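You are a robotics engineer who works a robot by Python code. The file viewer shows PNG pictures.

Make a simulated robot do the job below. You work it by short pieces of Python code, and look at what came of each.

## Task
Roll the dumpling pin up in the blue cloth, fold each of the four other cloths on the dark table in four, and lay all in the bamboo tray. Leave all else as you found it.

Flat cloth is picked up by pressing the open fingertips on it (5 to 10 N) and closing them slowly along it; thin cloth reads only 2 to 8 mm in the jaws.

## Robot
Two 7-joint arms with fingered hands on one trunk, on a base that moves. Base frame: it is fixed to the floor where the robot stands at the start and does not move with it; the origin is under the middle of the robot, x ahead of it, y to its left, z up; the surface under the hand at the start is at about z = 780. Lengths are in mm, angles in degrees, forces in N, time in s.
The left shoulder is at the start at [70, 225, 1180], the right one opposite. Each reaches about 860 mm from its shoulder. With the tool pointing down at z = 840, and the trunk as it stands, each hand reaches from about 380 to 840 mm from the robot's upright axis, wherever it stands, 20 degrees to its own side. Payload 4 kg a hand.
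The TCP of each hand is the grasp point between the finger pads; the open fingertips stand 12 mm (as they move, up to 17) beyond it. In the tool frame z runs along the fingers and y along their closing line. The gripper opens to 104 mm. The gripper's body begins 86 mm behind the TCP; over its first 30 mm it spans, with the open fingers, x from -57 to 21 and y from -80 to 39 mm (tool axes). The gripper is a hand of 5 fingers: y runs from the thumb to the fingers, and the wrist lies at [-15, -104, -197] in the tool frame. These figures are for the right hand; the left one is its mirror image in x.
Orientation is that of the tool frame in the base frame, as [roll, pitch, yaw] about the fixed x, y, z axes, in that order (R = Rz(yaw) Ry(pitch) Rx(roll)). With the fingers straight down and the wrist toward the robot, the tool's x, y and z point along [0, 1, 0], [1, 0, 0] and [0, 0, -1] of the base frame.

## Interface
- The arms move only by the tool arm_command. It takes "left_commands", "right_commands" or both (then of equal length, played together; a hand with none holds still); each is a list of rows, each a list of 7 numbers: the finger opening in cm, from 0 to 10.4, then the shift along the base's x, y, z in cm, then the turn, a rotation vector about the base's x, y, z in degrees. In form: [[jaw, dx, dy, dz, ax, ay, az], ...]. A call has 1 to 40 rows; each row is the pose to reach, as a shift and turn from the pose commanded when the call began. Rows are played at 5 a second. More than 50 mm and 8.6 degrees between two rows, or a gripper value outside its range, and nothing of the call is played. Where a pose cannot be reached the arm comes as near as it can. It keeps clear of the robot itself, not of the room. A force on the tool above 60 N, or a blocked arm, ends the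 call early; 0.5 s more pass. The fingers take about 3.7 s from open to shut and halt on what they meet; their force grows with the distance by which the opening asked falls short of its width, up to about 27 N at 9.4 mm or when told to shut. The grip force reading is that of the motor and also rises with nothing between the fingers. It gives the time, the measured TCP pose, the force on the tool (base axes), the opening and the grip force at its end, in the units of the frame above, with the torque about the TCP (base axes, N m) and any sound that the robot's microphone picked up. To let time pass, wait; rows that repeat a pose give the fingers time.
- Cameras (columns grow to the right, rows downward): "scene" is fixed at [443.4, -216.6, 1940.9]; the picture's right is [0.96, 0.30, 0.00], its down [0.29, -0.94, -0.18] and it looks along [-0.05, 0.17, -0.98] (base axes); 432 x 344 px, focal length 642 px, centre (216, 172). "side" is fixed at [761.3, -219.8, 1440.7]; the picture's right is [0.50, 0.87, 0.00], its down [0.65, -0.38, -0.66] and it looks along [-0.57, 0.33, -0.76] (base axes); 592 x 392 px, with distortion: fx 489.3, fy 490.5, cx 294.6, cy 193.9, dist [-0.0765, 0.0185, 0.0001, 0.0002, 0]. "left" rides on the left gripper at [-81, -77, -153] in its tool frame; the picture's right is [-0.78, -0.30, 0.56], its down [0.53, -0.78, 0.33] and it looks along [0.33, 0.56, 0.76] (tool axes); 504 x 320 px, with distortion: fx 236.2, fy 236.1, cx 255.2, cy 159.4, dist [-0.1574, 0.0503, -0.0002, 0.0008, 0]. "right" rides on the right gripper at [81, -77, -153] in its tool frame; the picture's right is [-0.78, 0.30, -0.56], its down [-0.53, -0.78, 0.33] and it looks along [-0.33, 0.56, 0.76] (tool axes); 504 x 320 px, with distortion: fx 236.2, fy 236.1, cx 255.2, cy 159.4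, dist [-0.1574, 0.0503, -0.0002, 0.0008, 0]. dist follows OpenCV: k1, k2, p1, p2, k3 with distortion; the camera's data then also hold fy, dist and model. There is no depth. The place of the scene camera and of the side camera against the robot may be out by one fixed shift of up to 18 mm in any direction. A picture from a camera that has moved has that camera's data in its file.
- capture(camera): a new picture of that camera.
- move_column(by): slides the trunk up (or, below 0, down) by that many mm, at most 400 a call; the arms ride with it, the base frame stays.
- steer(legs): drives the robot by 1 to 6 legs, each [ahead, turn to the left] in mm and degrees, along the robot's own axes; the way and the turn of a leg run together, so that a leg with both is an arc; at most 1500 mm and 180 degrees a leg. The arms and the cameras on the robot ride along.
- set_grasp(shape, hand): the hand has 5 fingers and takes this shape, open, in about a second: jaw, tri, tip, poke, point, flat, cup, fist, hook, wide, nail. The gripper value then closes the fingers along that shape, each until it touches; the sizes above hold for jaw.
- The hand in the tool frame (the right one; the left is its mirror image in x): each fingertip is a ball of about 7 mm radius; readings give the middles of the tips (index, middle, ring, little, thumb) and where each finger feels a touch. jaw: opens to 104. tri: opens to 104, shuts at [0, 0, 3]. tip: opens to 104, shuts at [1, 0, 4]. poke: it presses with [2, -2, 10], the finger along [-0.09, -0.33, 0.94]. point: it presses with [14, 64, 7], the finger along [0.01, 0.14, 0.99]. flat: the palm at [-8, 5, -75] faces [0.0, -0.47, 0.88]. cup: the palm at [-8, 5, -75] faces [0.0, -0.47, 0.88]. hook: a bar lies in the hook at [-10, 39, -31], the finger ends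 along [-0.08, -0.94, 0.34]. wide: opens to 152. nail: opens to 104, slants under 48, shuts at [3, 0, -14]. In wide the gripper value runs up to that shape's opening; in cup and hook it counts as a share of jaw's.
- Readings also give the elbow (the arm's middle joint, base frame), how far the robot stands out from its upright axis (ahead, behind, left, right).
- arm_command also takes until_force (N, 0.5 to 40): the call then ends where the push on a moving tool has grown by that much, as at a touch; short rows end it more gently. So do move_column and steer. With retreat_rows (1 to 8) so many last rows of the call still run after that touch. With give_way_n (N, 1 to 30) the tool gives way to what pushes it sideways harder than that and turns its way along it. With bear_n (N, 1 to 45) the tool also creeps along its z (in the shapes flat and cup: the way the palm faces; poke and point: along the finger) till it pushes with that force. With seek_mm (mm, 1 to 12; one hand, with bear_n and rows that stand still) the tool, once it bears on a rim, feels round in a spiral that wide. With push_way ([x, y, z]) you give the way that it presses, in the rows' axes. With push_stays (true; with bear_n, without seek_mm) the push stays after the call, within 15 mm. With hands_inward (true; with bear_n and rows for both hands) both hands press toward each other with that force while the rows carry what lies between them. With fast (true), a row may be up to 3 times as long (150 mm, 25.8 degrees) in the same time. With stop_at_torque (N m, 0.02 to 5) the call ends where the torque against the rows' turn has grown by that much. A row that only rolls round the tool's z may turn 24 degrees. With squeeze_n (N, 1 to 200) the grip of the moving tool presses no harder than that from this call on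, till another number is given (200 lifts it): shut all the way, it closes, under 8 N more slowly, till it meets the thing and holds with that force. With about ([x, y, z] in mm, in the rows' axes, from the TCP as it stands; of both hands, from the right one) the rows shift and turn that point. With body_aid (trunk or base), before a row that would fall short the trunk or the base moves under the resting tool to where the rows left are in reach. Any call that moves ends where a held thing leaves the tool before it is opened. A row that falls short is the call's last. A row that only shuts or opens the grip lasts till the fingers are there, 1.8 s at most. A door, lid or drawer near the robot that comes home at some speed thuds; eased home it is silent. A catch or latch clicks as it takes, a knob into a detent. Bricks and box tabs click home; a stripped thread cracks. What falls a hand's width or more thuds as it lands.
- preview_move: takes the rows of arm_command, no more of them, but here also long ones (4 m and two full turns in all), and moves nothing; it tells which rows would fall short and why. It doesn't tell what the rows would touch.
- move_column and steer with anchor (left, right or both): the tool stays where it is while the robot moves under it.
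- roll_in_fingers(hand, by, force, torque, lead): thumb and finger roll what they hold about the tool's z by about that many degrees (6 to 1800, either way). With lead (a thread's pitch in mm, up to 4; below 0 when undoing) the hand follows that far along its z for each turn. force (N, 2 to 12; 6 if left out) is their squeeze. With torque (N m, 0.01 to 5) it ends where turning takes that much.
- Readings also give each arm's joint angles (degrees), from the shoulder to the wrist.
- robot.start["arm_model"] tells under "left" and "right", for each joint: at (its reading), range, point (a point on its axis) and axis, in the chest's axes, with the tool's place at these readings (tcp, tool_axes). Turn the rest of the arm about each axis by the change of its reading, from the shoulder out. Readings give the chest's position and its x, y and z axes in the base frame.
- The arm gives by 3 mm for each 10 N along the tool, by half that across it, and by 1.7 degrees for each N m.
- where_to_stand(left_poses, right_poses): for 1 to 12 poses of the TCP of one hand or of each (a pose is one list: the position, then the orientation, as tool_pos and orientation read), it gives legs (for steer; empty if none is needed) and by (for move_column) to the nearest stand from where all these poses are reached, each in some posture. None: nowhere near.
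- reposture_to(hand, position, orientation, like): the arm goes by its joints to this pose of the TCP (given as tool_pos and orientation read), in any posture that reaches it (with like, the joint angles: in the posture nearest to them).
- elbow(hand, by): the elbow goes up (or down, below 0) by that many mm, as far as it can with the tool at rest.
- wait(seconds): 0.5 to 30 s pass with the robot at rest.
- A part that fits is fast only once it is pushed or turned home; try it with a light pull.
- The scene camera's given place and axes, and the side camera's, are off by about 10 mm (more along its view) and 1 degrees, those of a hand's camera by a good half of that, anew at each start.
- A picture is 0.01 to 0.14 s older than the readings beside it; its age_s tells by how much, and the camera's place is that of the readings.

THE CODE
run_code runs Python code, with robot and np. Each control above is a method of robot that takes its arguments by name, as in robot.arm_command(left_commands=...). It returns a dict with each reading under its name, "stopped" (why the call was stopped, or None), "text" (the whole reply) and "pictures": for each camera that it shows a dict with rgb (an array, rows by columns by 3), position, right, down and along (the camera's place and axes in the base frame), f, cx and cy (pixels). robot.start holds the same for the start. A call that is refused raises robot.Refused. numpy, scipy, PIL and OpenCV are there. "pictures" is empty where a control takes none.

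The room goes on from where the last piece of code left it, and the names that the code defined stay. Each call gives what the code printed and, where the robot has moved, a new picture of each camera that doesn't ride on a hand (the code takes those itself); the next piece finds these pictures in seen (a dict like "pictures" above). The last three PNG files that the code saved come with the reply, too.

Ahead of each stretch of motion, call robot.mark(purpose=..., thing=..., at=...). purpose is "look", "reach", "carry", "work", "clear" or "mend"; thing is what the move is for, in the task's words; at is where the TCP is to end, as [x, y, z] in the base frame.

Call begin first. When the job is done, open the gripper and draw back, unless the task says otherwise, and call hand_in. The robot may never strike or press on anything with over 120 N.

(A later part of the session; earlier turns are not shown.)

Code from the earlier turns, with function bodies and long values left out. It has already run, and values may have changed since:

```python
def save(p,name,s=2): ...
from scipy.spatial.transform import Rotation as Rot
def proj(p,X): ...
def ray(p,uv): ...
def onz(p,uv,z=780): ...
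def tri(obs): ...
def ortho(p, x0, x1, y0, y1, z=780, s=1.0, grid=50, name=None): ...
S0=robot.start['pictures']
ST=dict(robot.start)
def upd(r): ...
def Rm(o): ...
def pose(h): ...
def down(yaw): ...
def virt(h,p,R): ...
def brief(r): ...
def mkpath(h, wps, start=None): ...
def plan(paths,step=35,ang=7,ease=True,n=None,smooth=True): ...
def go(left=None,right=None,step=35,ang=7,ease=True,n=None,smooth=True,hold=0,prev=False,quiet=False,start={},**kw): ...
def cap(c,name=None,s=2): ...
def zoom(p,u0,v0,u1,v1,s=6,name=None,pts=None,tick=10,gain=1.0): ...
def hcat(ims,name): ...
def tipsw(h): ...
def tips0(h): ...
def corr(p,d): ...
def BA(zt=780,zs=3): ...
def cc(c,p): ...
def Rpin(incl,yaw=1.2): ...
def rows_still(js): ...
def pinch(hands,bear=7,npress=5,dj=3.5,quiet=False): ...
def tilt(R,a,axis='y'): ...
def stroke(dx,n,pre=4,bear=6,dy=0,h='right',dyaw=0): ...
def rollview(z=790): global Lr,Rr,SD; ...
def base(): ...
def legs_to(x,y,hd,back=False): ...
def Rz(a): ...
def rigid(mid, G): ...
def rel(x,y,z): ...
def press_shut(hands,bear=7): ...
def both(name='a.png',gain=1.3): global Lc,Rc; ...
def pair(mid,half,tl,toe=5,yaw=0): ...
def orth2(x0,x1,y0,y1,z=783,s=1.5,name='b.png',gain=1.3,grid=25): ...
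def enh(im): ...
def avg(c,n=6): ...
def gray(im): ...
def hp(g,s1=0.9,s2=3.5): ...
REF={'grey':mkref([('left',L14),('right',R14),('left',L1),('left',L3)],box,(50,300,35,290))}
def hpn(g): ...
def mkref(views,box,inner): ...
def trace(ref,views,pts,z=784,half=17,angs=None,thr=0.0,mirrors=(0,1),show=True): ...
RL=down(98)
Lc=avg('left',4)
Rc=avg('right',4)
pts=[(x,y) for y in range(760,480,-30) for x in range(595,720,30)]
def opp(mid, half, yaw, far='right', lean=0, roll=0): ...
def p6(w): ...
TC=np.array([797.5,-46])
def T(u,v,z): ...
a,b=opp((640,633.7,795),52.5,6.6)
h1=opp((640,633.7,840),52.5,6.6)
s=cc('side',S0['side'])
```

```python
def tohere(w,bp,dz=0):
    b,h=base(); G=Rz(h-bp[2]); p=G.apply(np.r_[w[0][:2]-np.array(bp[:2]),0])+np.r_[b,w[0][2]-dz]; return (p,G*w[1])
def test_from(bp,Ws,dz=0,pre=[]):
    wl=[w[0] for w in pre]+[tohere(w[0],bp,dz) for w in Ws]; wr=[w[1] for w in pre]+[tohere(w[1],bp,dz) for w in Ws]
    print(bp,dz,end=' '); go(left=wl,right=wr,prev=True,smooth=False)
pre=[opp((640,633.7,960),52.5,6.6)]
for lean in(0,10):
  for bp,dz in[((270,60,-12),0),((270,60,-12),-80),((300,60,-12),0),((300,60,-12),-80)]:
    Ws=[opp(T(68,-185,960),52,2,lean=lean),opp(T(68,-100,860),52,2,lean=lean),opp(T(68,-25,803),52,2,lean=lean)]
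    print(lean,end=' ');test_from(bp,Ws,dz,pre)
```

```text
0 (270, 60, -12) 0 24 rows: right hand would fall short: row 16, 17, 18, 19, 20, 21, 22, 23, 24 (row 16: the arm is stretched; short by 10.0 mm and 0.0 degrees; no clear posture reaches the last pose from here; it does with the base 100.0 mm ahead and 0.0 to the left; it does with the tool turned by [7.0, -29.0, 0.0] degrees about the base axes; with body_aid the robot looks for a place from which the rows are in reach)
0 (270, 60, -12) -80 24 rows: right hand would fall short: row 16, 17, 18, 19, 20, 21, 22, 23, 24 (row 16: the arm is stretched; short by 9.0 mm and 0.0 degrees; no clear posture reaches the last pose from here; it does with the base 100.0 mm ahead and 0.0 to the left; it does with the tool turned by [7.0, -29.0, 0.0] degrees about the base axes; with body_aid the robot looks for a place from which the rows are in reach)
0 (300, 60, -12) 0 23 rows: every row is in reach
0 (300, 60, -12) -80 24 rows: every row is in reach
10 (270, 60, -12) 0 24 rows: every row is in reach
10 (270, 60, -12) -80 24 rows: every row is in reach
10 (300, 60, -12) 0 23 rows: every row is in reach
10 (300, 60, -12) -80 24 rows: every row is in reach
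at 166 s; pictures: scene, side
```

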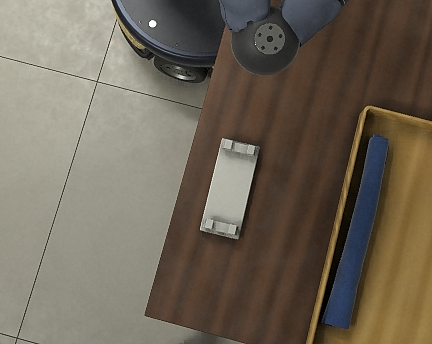

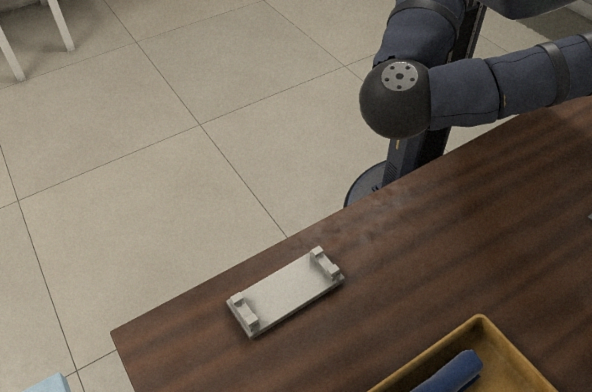

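```python
mid=np.array([640,633.7]);yw=6.6
a,b=opp((*mid,796),52.5,yw); ha,hb=opp((*mid,835),52.5,yw)
wl=[((588,680,890),down(22),36),(*ha,36),(*a,36)]
wr=[((694,585,890),down(168),36),(*hb,36),(*b,36)]
go(right=wr,left=wl,prev=True)
robot.mark(purpose='reach',thing='grey cloth: middle of the strip',at=b[0].round().tolist())
go(right=wr,left=wl,step=22,ang=7)
both()
```

```text
11 rows: every row is in reach
t=169.2 stopped=None
 L [587.7, 628.0, 795.8] [179.7, 0.4, 6.3] F=[0.6, 1.2, -1.2] open=35.7 grip=0.1
 R [692.8, 639.6, 796.5] [-180.0, 0.3, -173.5] F=[0.4, 0.6, -0.2] open=36.3 grip=0.1
  left joints allow a turn about the tool's z of: [0.0, 0.0]
  right joints allow a turn about the tool's z of: [90.0, -70.0]
at 169 s; pictures: scene, side, a.png
```

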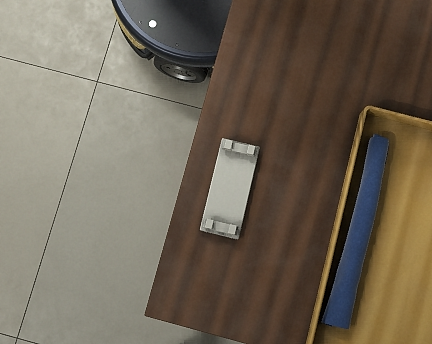

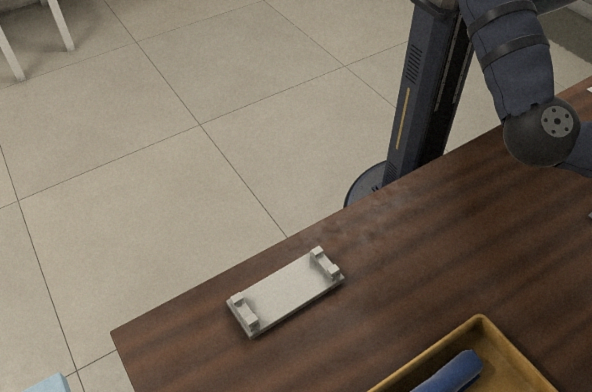

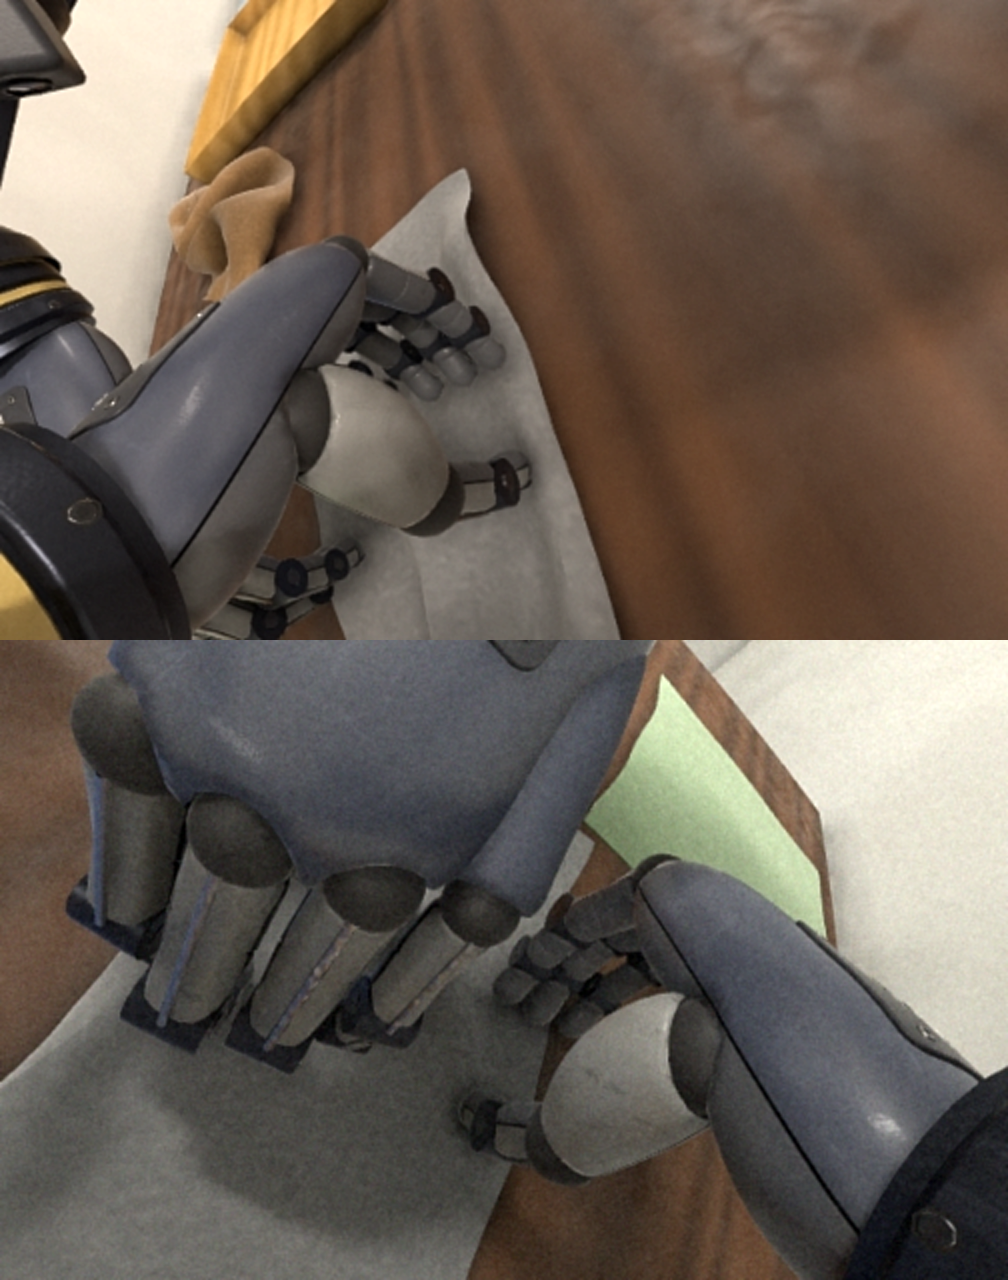

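```python
robot.mark(purpose='work',thing='grey cloth: second fold',at=[640,634,960])
press_shut(['left','right'],bear=8)
print(ST['left_joint angles'],ST['right_joint angles'])
def cmdstart(a,b,dz=3.0):
    return {'left':(np.r_[a[0][:2],pose('left')[0][2]-dz],a[1]),'right':(np.r_[b[0][:2],pose('right')[0][2]-dz],b[1])}
W=[opp((*mid,815),51,yw),opp((*mid,850),51,yw)]
go(left=[w[0] for w in W],right=[w[1] for w in W],step=12,start=cmdstart(a,b))
both()
```

```text
t=172.7 stopped=None
 L [587.7, 626.3, 793.8] [179.6, 0.1, 6.3] F=[0.9, 2.1, 8.0] open=0.0 grip=27.3
 R [691.4, 640.7, 794.2] [179.8, 0.3, -173.6] F=[0.1, 0.7, 8.3] open=0.0 grip=26.9
  left joints allow a turn about the tool's z of: [0.0, 0.0]
  right joints allow a turn about the tool's z of: [90.0, -70.0]
[89.0, 31.5, -124.9, 108.0, 82.9, -19.7, -8.3] [57.4, 16.4, -72.0, 73.7, 85.9, -62.1, -50.9]
t=174.4 stopped=None
 L [589.1, 627.8, 849.0] [179.7, 0.4, 6.3] F=[-0.3, -0.4, -1.3] open=0.0 grip=26.8
 R [690.5, 639.7, 848.4] [180.0, 0.2, -173.5] F=[-0.7, 1.4, 0.4] open=0.0 grip=26.7
  left joints allow a turn about the tool's z of: [0.0, 0.0]
  right joints allow a turn about the tool's z of: [90.0, -100.0]
at 174 s; pictures: scene, side, a.png
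```

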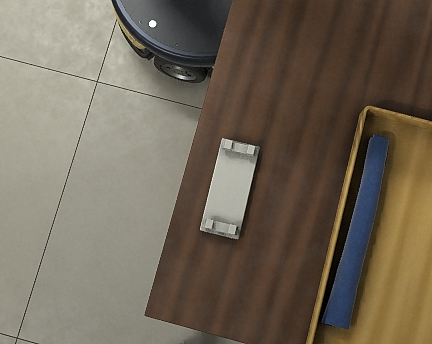

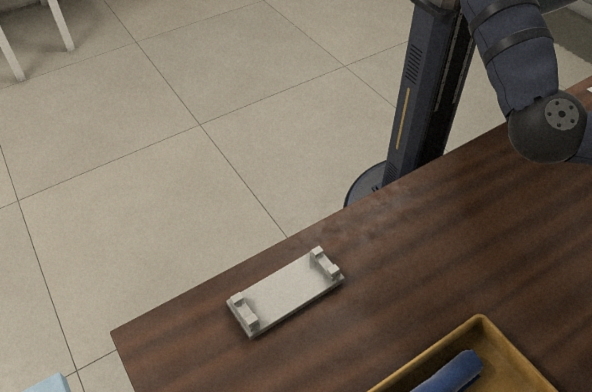

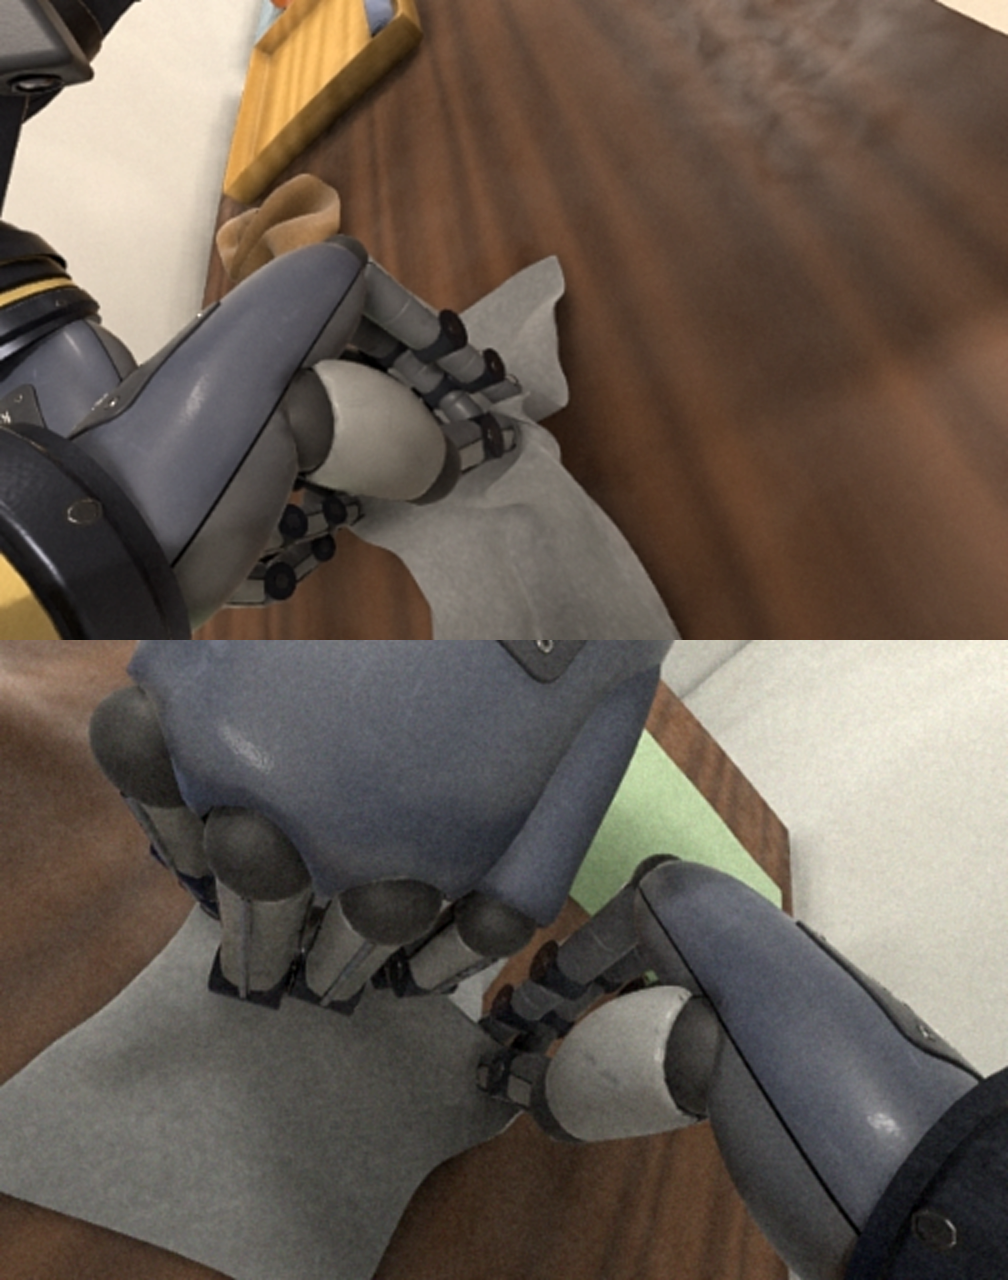

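```python
W=[opp((*mid,930),51,yw),opp((660,620,1000),51,9)]
go(left=[w[0] for w in W],right=[w[1] for w in W],prev=True)
go(left=[w[0] for w in W],right=[w[1] for w in W],step=18)
both()
from scipy.optimize import fsolve
def legs_arc(x,y,hd,r=90):
    b,h=base()
    def end(t1,L):
        a1,a2=np.radians(t1),np.radians(hd); sg=np.sign(hd-t1)
        return b+L*np.array([np.cos(a1),np.sin(a1)])+sg*r*np.array([np.sin(a2)-np.sin(a1),-np.cos(a2)+np.cos(a1)])
    d=np.array([x,y])-b
    t1,L=fsolve(lambda v:end(*v)-[x,y],[np.degrees(np.arctan2(d[1],d[0])),np.linalg.norm(d)])
    return [[0,round(t1-h,1)],[round(L,1),0],[round(r*abs(np.radians(hd-t1)),1),round(hd-t1,1)]]
print(legs_arc(300,70,-12),ST['stands out'],ST['left_elbow'],ST['right_elbow'])
```

```text
6 rows: every row is in reach
t=176.9 stopped=None
 L [609.2, 611.7, 999.6] [-179.8, -0.2, 8.8] F=[0.4, 1.1, -1.4] open=0.0 grip=26.7
 R [709.8, 627.4, 1000.1] [179.9, -0.1, -170.9] F=[-2.4, 1.5, -1.6] open=0.0 grip=27.3
  left joints allow a turn about the tool's z of: [80.0, -190.0]
  right joints allow a turn about the tool's z of: [90.0, -80.0]
[[0, -83.1], [455.3, 0], [111.3, 70.9]] [620.0, 270.0, 470.0, 380.0] [506.0, 1001.0, 1270.0] [556.0, 293.0, 1109.0]
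at 178 s; pictures: scene, side, a.png
```

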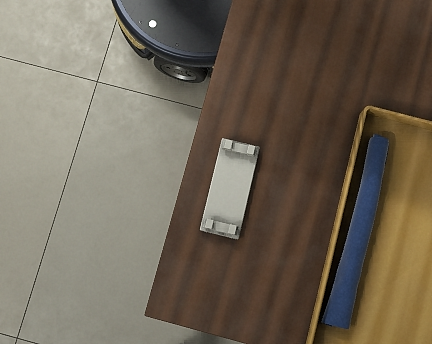

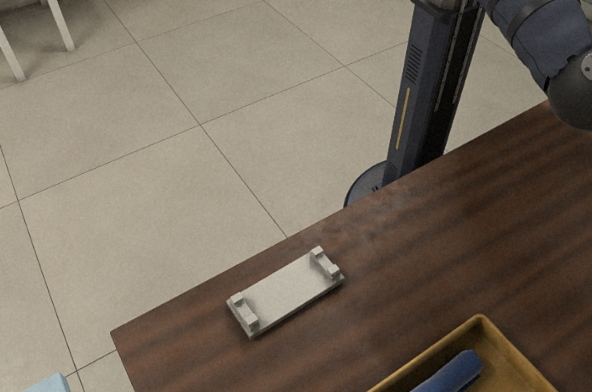

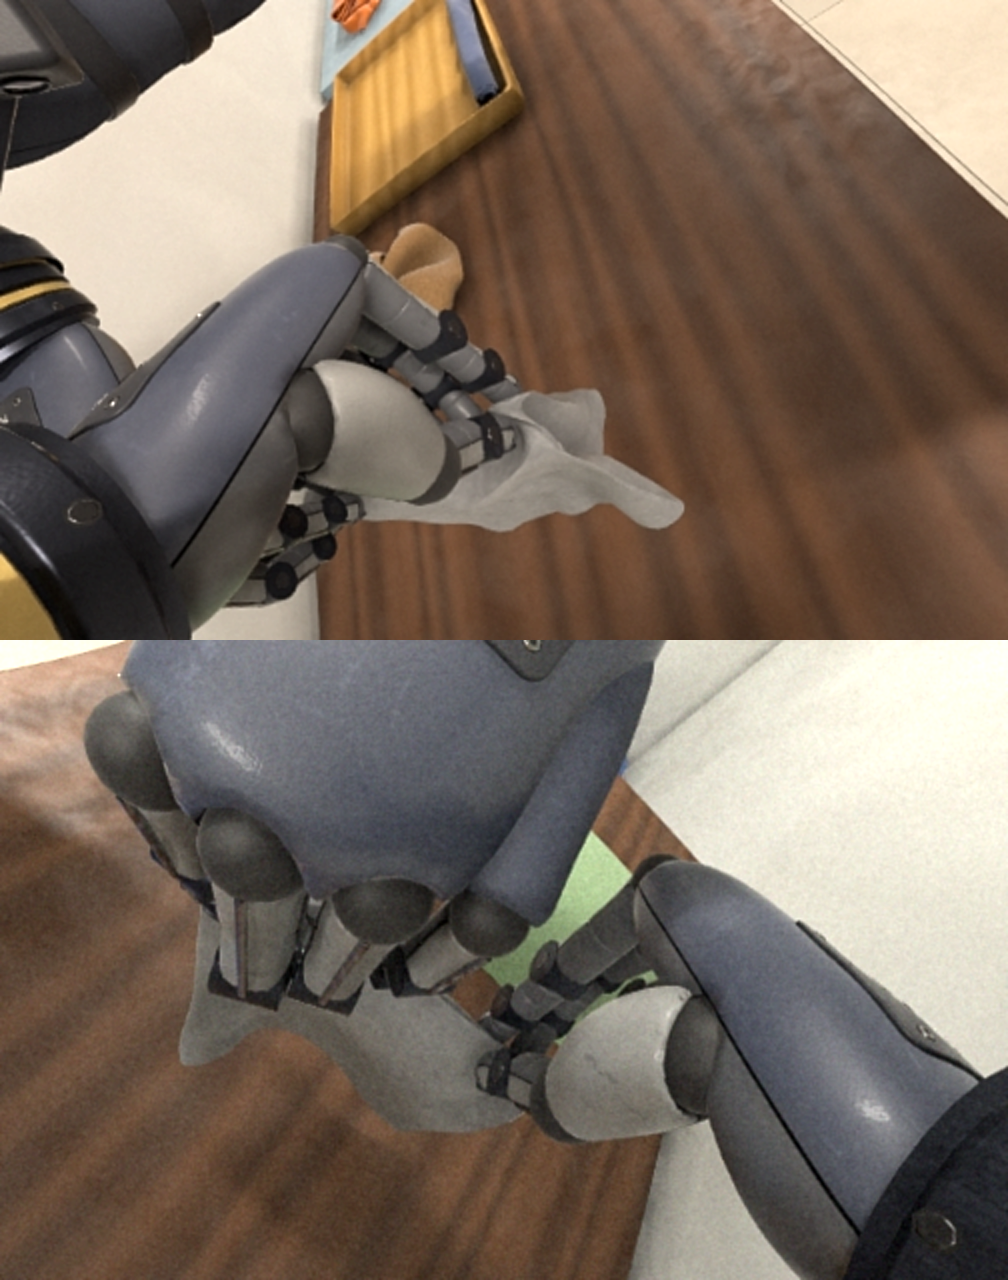

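```python
robot.mark(purpose='carry',thing='grey cloth',at=[830,-15,1000])
r=upd(robot.steer(legs=legs_arc(295,78,-12))); brief(r); print(base())
both()
zoom(cap('scene'),250,60,432,344,3,'b.png',tick=20);
```

```text
t=187.8 stopped=None
 L [705.1, -18.2, 999.7] [-179.8, -0.2, -5.0] F=[0.1, 2.6, -1.2] open=0.0 grip=27.3
 R [806.7, -27.3, 999.9] [179.9, -0.1, 174.7] F=[-2.0, 1.3, -0.9] open=0.0 grip=27.1
(array([279. ,  77.6]), -14.105728237656692)
at 189 s; pictures: scene, side, a.png, b.png
```

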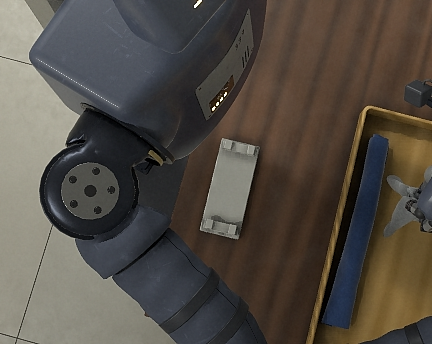

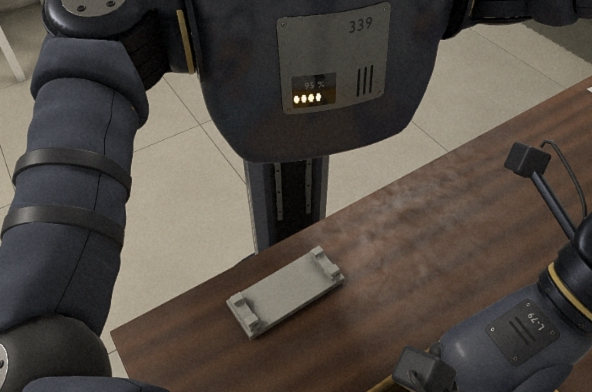

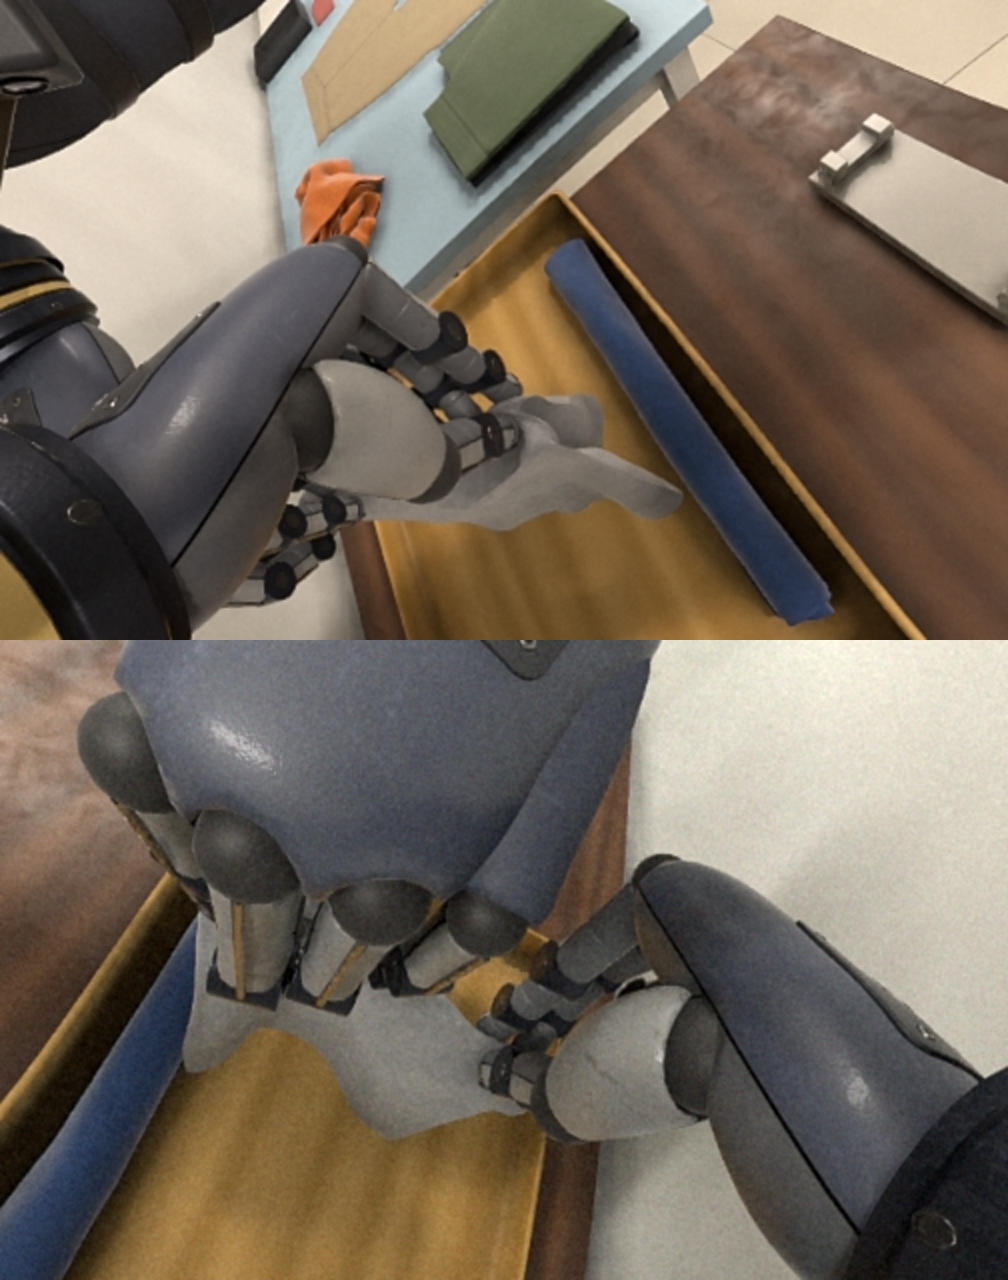

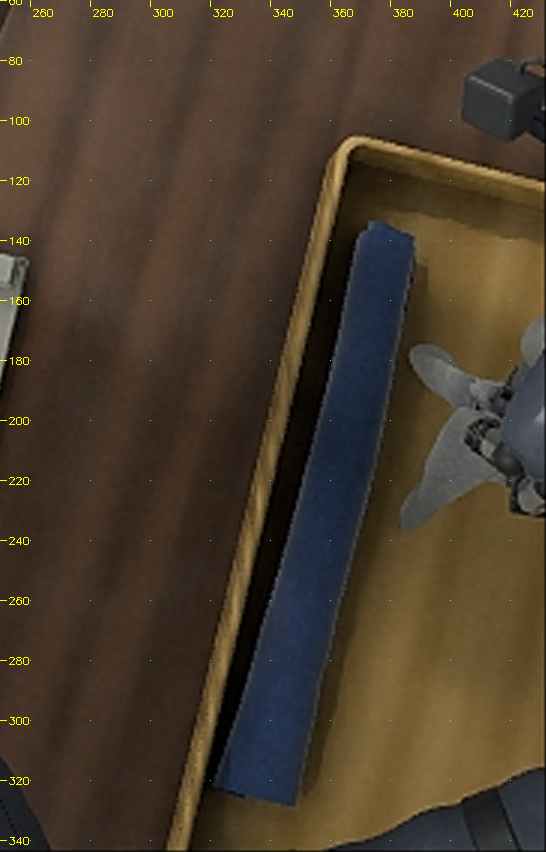

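```python
def layrows(u,vs,zs,rolls,far='right',lean=0,half=51):
    W=[opp(T(u,v,z),half,2,far=far,lean=lean,roll=ro) for v,z,ro in zip(vs,zs,rolls)]
    return [w[0] for w in W],[w[1] for w in W]
wl,wr=layrows(55,[90,62,-25,-118,-157],[965,926,905,828,804],[0,0,3,9,12])
go(left=wl,right=wr,prev=True,step=20)
print(wl[-1][1].apply([0,0,1]).round(2),wr[-1][1].apply([0,0,1]).round(2))
```

```text
23 rows: right hand would fall short: row 16, 17, 18, 19, 20, 21, 22, 23 (row 16: joint 4 at its end (1 is at the shoulder); short by 10.0 mm and 0.0 degrees; no clear posture reaches the last pose from here; it does with the base 100.0 mm ahead and 0.0 to the left and the trunk moved by -150.0; it does with the tool turned by [-20.0, -21.0, -4.0] degrees about the base axes; with body_aid the robot looks for a place from which the rows are in reach)
[-0.01  0.21 -0.98] [-0.01  0.21 -0.98]
at 189 s; pictures: scene, side
```

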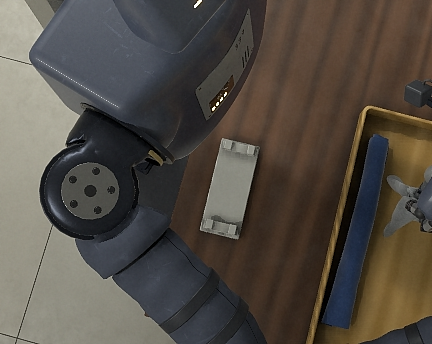

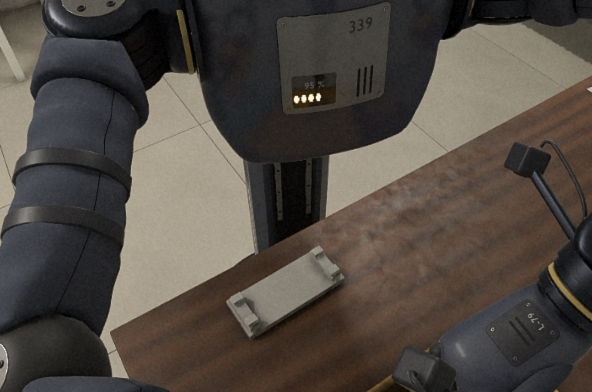

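```python
def layrows(u,vs,zs,rolls,far='right',lean=0,half=51,up=0):
    W=[opp(T(u,v,z),half,2,far=far,lean=lean,roll=ro) for v,z,ro in zip(vs,zs,rolls)]
    wl=[(w[0][0]+[0,0,up*(far=='left')],w[0][1]) for w in W]; wr=[(w[1][0]+[0,0,up*(far=='right')],w[1][1]) for w in W]
    return wl,wr
for lean,ro in[(8,8),(12,8),(8,0)]:
    wl,wr=layrows(57,[90,62,-25,-118,-157],[965,924,903,827,803],np.array([0,0,.25,.75,1])*ro,lean=lean,up=5)
    go(left=wl,right=wr,prev=True,step=20)
```

```text
23 rows: right hand would fall short: row 21, 22, 23 (row 21: the arm is stretched; short by 20.0 mm and 1.0 degrees; the last pose is in reach with the trunk moved by -100.0 mm; with body_aid the robot looks for a place from which the rows are in reach)
23 rows: right hand would fall short: row 22, 23 (row 22: the arm is stretched; short by 9.0 mm and 0.0 degrees; the last pose is in reach with the trunk moved by -50.0 mm; with body_aid the robot looks for a place from which the rows are in reach)
23 rows: right hand would fall short: row 22, 23 (row 22: the arm is stretched; short by 16.0 mm and 0.0 degrees; the last pose is in reach with the trunk moved by -50.0 mm; with body_aid the robot looks for a place from which the rows are in reach)
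at 189 s; pictures: scene, side
```

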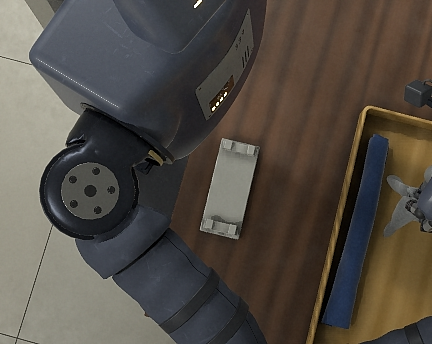

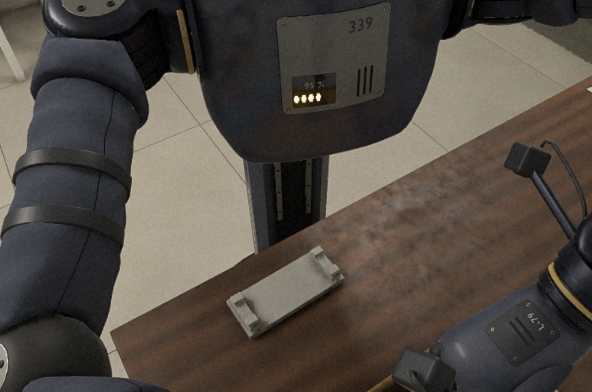

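```python
r=upd(robot.steer(legs=[[34,0]])); print(base(),r['stopped'])
wl,wr=layrows(57,[90,62,-25,-118,-157],[965,924,903,827,803],np.array([0,0,.25,.75,1])*8,lean=9,up=5)
r=go(left=wl,right=wr,prev=True,step=20)
if 'every row is in reach' in r['text']:
    robot.mark(purpose='carry',thing='grey cloth',at=wr[-1][0].round().tolist())
    go(left=wl,right=wr,step=18)
    both()
```

```text
(array([313. ,  69.5]), -14.146021335669229) None
22 rows: every row is in reach
t=196.0 stopped=None
 L [807.7, -202.4, 804.1] [-172.1, -9.0, 0.6] F=[1.4, 0.9, -0.3] open=0.0 grip=26.8
 R [909.5, -198.2, 808.4] [172.0, 8.9, -179.3] F=[0.0, 1.2, 0.4] open=0.0 grip=27.0
  left joints allow a turn about the tool's z of: [40.0, 0.0]
  right joints allow a turn about the tool's z of: [90.0, -10.0]
at 196 s; pictures: scene, side, a.png
```

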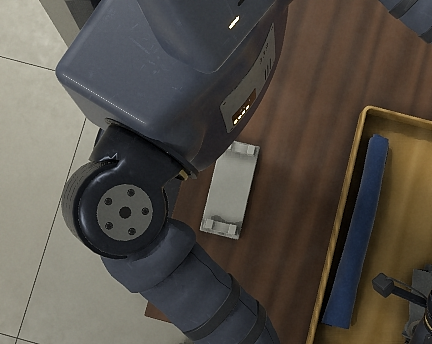

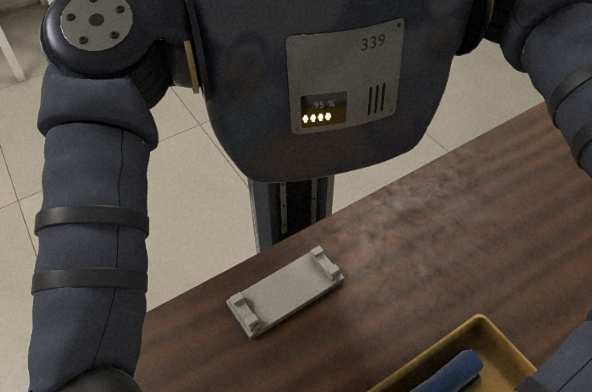

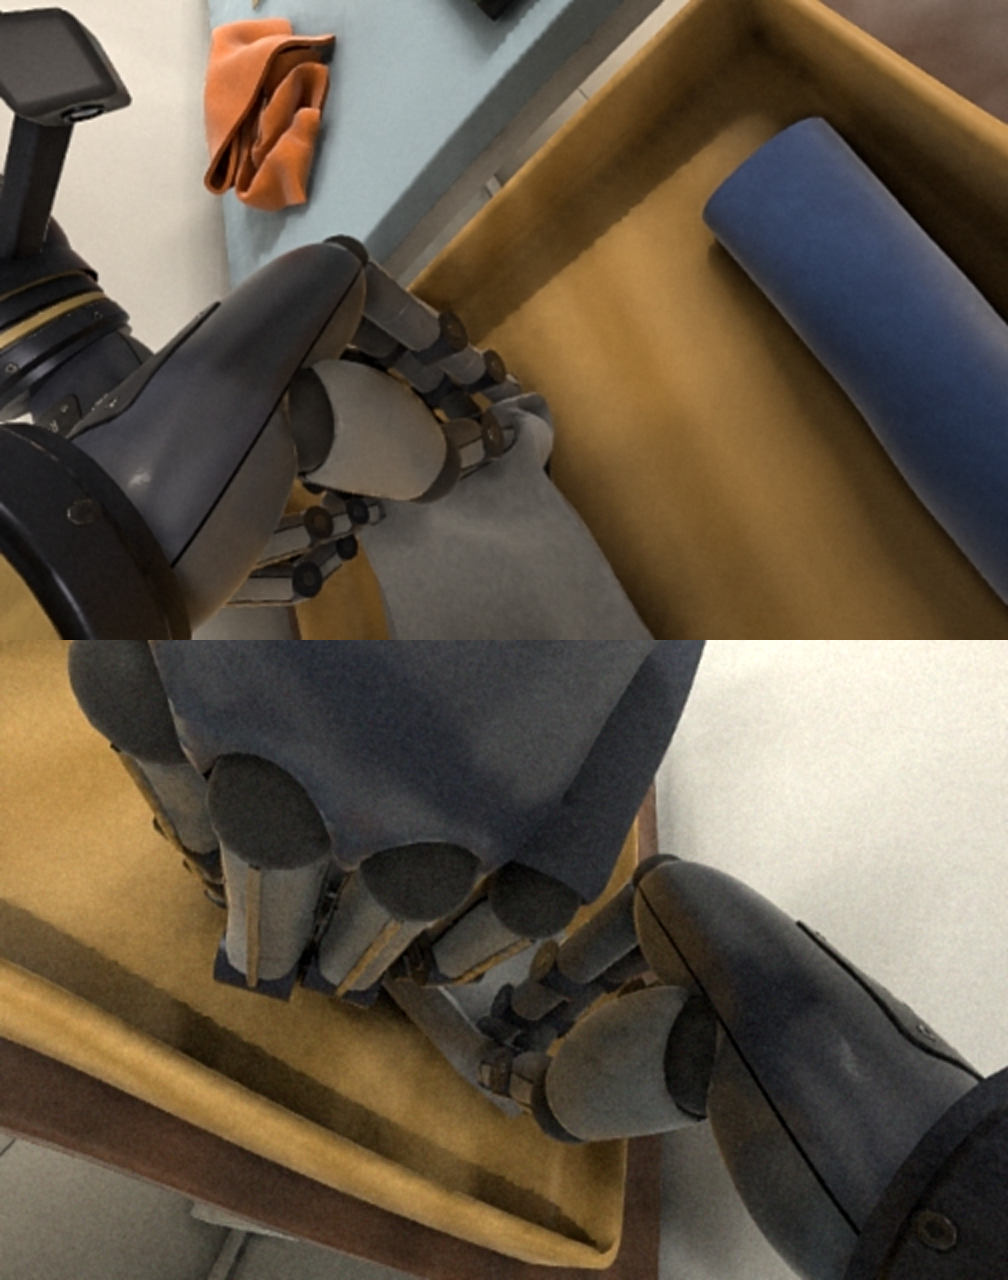

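```python
def release_opp(final_l,final_r,jaw=24,jaw2=40):
    (pl,Rl),(pr,Rr)=pose('left'),pose('right')
    go(left=[(pl+[0,0,2],None,jaw)],right=[(pr+[0,0,2],None,jaw)],n=1,hold=3,ease=False,quiet=True)
    hd=base()[1]; s=Rz(2).apply([0,1,0]); bk=Rz(2).apply([-1,0,0])
    wl=[(pl+[0,0,45]+bk*6,Rl,jaw+4),(pl+[0,0,90]+s*50+bk*15,Rz(10)*Rl,jaw2),(*final_l,jaw2)]
    wr=[(pr+[0,0,45]+bk*6,Rr,jaw+4),(pr+[0,0,90]-s*30+bk*20,Rz(-10)*Rr,jaw2),(*final_r,jaw2)]
    r=go(left=wl,right=wr,prev=True,step=25)
    if 'every row is in reach' in r['text']: go(left=wl,right=wr,step=25)
hd=base()[1]
robot.mark(purpose='clear',thing='grey cloth',at=rel(500,-190,980).round().tolist())
release_opp((rel(500,110,980),down(60+hd)),(rel(500,-190,980),down(120+hd)))
Lc=avg('left',3);Rc=avg('right',3)
hcat([enh(zoom(Lc,200,0,504,260,2.2,tick=20)),enh(zoom(Rc,0,60,304,320,2.2,tick=20))],'a.png')
orth2(620,1000,-290,110,z=790,s=1.5)
```

```text
15 rows: every row is in reach
t=200.8 stopped=None
 L [824.1, 54.7, 979.8] [-179.8, 0.3, 46.0] F=[-0.1, 0.7, -1.0] open=39.9 grip=0.0
 R [751.2, -236.6, 980.3] [179.6, 0.0, 105.7] F=[0.9, 0.2, -1.9] open=38.7 grip=0.0
  left joints allow a turn about the tool's z of: [200.0, -130.0]
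  right joints allow a turn about the tool's z of: [140.0, -200.0]
at 201 s; pictures: scene, side, a.png, b.png
```

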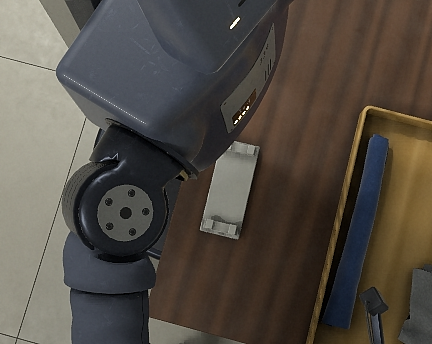

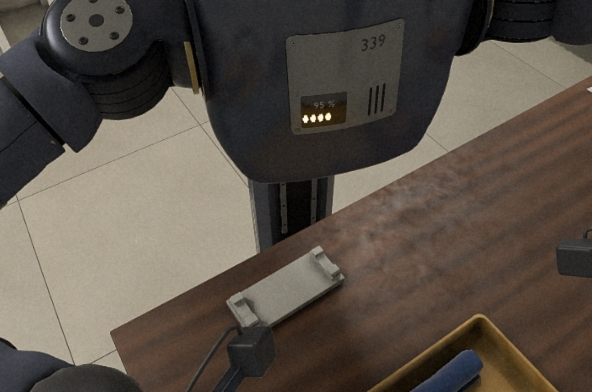

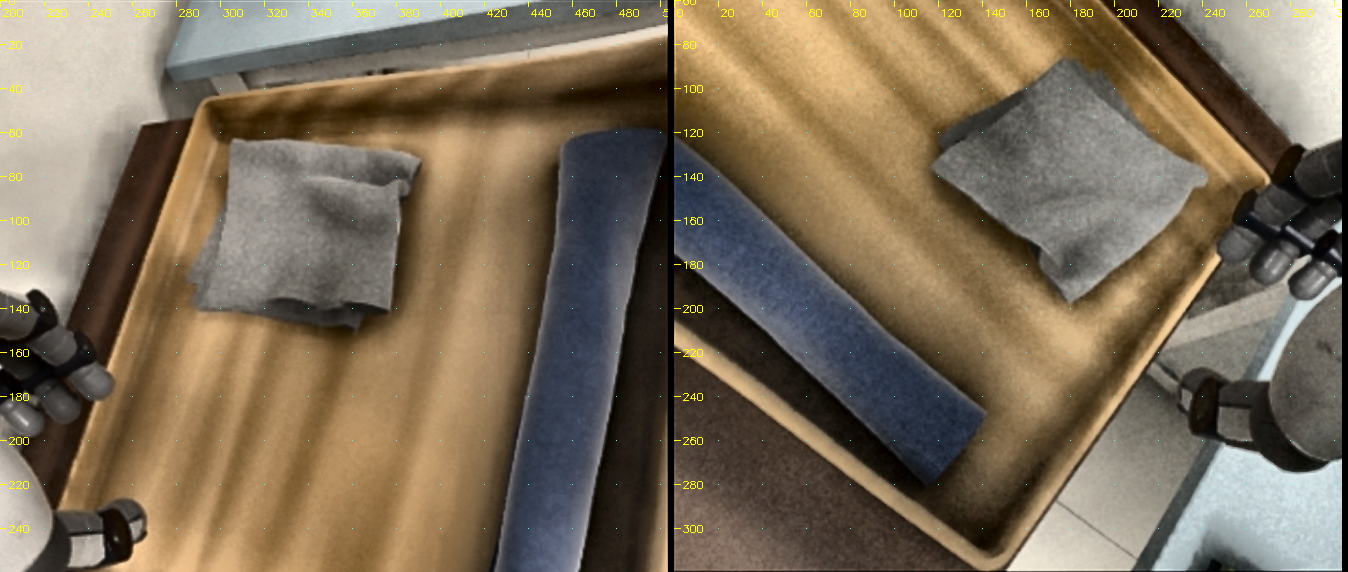

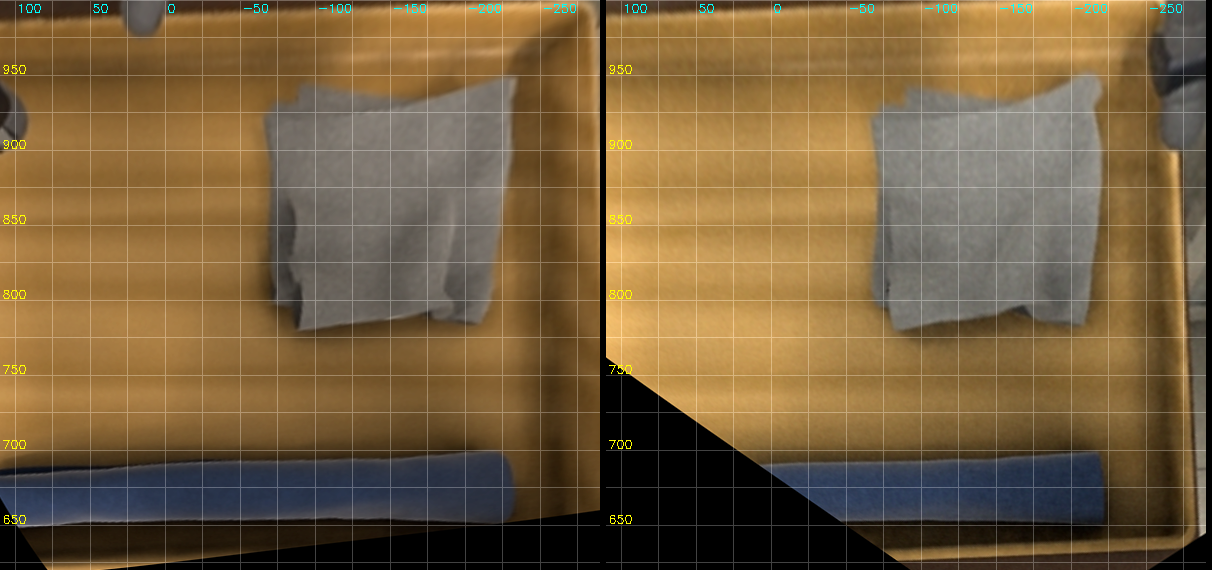

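```python
def legs_back(x,y,hd,r=130):
    b,h=base()
    def end(t1,L):
        a1,a2=np.radians(h),np.radians(t1); sg=np.sign(t1-h)
        return b-sg*r*np.array([np.sin(a2)-np.sin(a1),-np.cos(a2)+np.cos(a1)])-L*np.array([np.cos(a2),np.sin(a2)])
    t1,L=fsolve(lambda v:end(*v)-[x,y],[-80,500])
    return [[round(-r*abs(np.radians(t1-h)),1),round(t1-h,1)],[round(-L,1),0],[0,round(hd-t1,1)]]
lg=legs_back(35,940,1.5);print(lg)
robot.mark(purpose='reach',thing='white cloth',at=[535,760,980])
r=upd(robot.steer(legs=lg)); brief(r); print(base())
Lc=avg('left',4);Rc=avg('right',4);LW,RW=Lc,Rc
save(Lc,'left.png');save(Rc,'right.png')
orth2(300,1040,740,1160,z=781,s=1.2,gain=1,grid=50)
```

```text
[[-142.0, -62.6], [-795.7, 0], [0, 78.2]]
t=211.7 stopped=None
 L [524.2, 1088.3, 980.5] [-179.8, 0.2, 63.6] F=[-0.4, 1.0, -0.8] open=39.9 grip=0.0
 R [542.8, 788.7, 980.5] [179.6, 0.1, 123.4] F=[0.6, 0.3, -0.1] open=38.7 grip=0.0
(array([ 31.8, 947.2]), 3.5087838016597535)
at 212 s; pictures: scene, side, left.png, right.png, b.png
```

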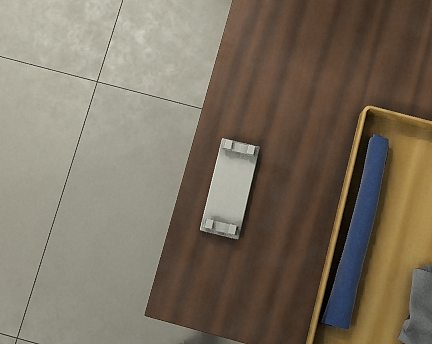

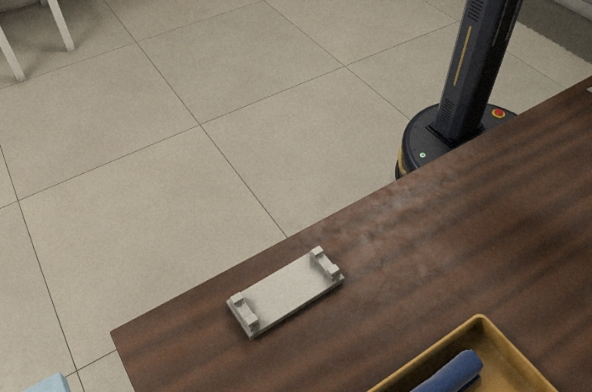

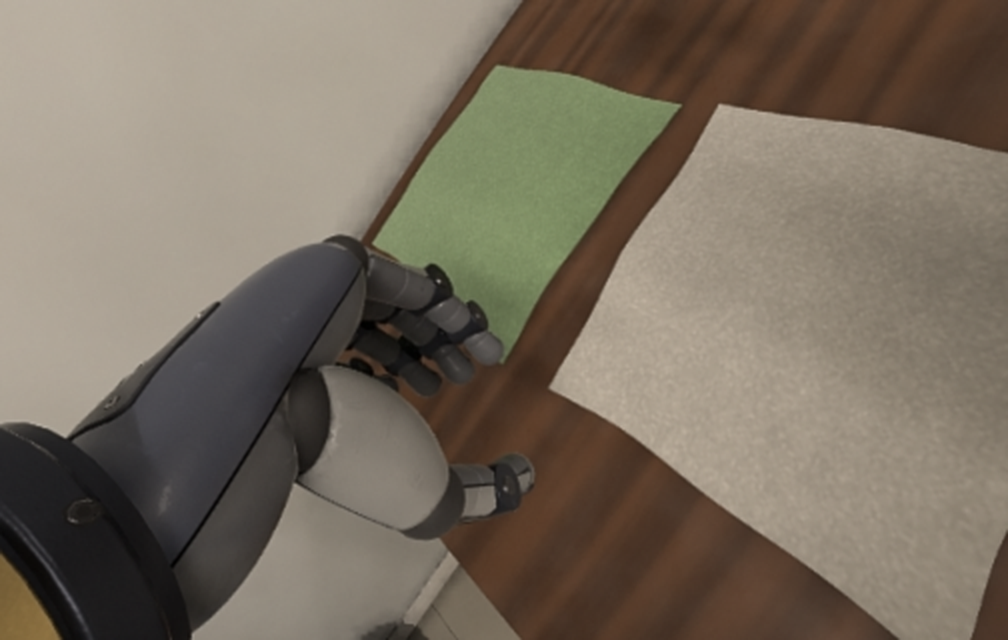

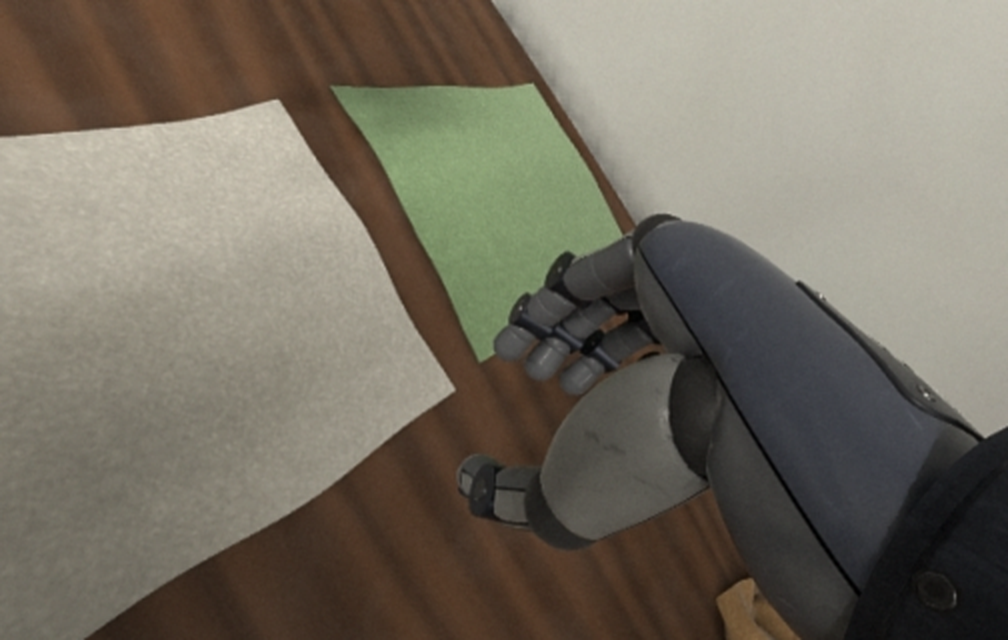

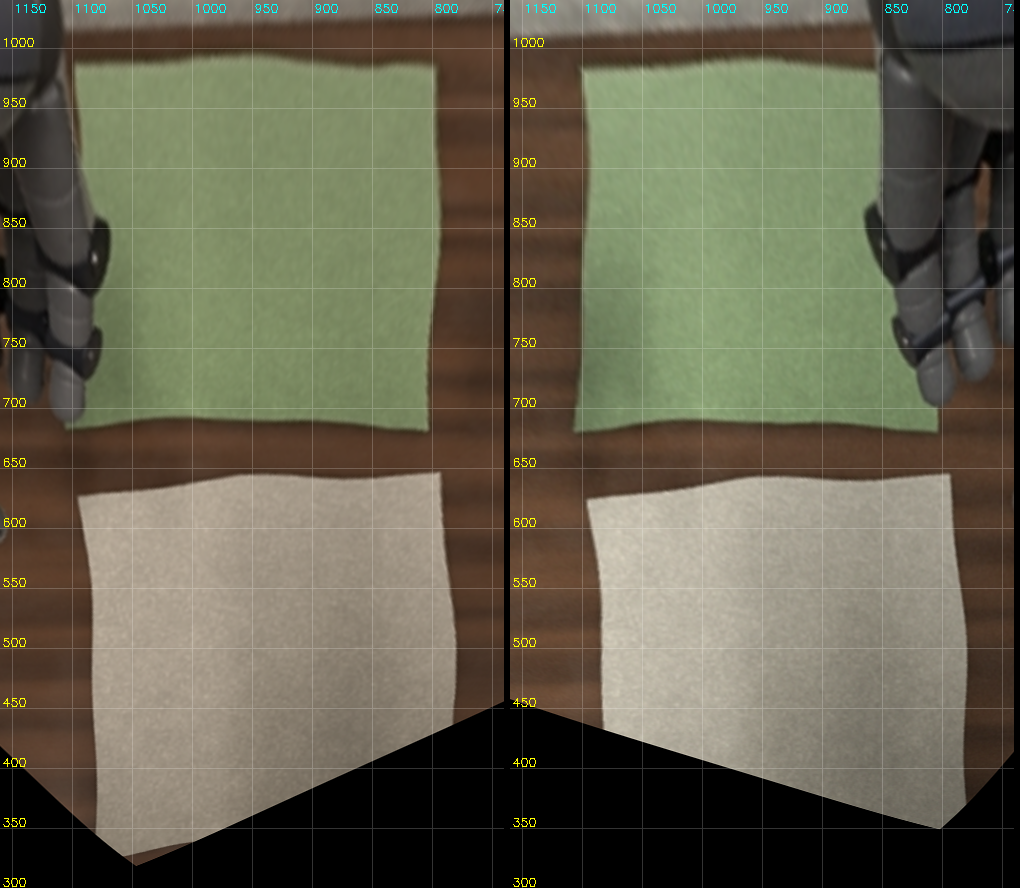

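```python
def fold1_pinch(mid,half,yaw,name,jaw=38):
    a,b=pair((*mid,795.5),half,0,2,yaw); ha,hb=pair((*mid,840),half,0,2,yaw)
    wl=[(*ha,jaw),(*a,jaw)];wr=[(*hb,jaw),(*b,jaw)]
    r=go(right=wr,left=wl,prev=True); assert 'every row is in reach' in r['text']
    robot.mark(purpose='reach',thing=name,at=b[0].round().tolist())
    go(right=wr,left=wl,step=26,quiet=True)
    robot.mark(purpose='work',thing=name+': first fold',at=[*b[0][:2].round(),960])
    press_shut(['left','right'],bear=8)
    (pl,_),(pr,_)=pose('left'),pose('right'); h2=min(half,np.linalg.norm((pl-pr)[:2])/2)-2
    W=[pair((*mid,812),h2,0,2,yaw),pair((*mid,850),h2,-2,2,yaw)]
    go(left=[w[0] for w in W],right=[w[1] for w in W],step=12,start=cmdstart(a,b))
    return h2
mid=np.array([484.5,931.5]);yw=3.8
h2=fold1_pinch(mid,121.5,yw,'white cloth');print(h2)
both(gain=1)
```

```text
7 rows: every row is in reach
t=217.9 stopped=None
 L [476.1, 1051.7, 792.4] [179.8, 0.3, 91.7] F=[-2.3, 1.6, 9.5] open=0.3 grip=27.2
 R [491.6, 811.6, 792.4] [179.7, -0.4, 96.2] F=[-1.5, 1.9, 8.3] open=0.0 grip=27.3
  left joints allow a turn about the tool's z of: [70.0, -90.0]
  right joints allow a turn about the tool's z of: [50.0, -240.0]
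t=220.0 stopped=None
 L [476.3, 1049.2, 848.5] [178.1, -0.1, 91.8] F=[0.1, -1.0, -1.4] open=0.0 grip=26.7
 R [492.0, 813.5, 848.5] [178.0, 0.1, 95.6] F=[0.2, -0.8, -1.4] open=0.0 grip=27.0
  left joints allow a turn about the tool's z of: [70.0, -80.0]
  right joints allow a turn about the tool's z of: [40.0, -240.0]
118.29989609305572
at 220 s; pictures: scene, side, a.png
```

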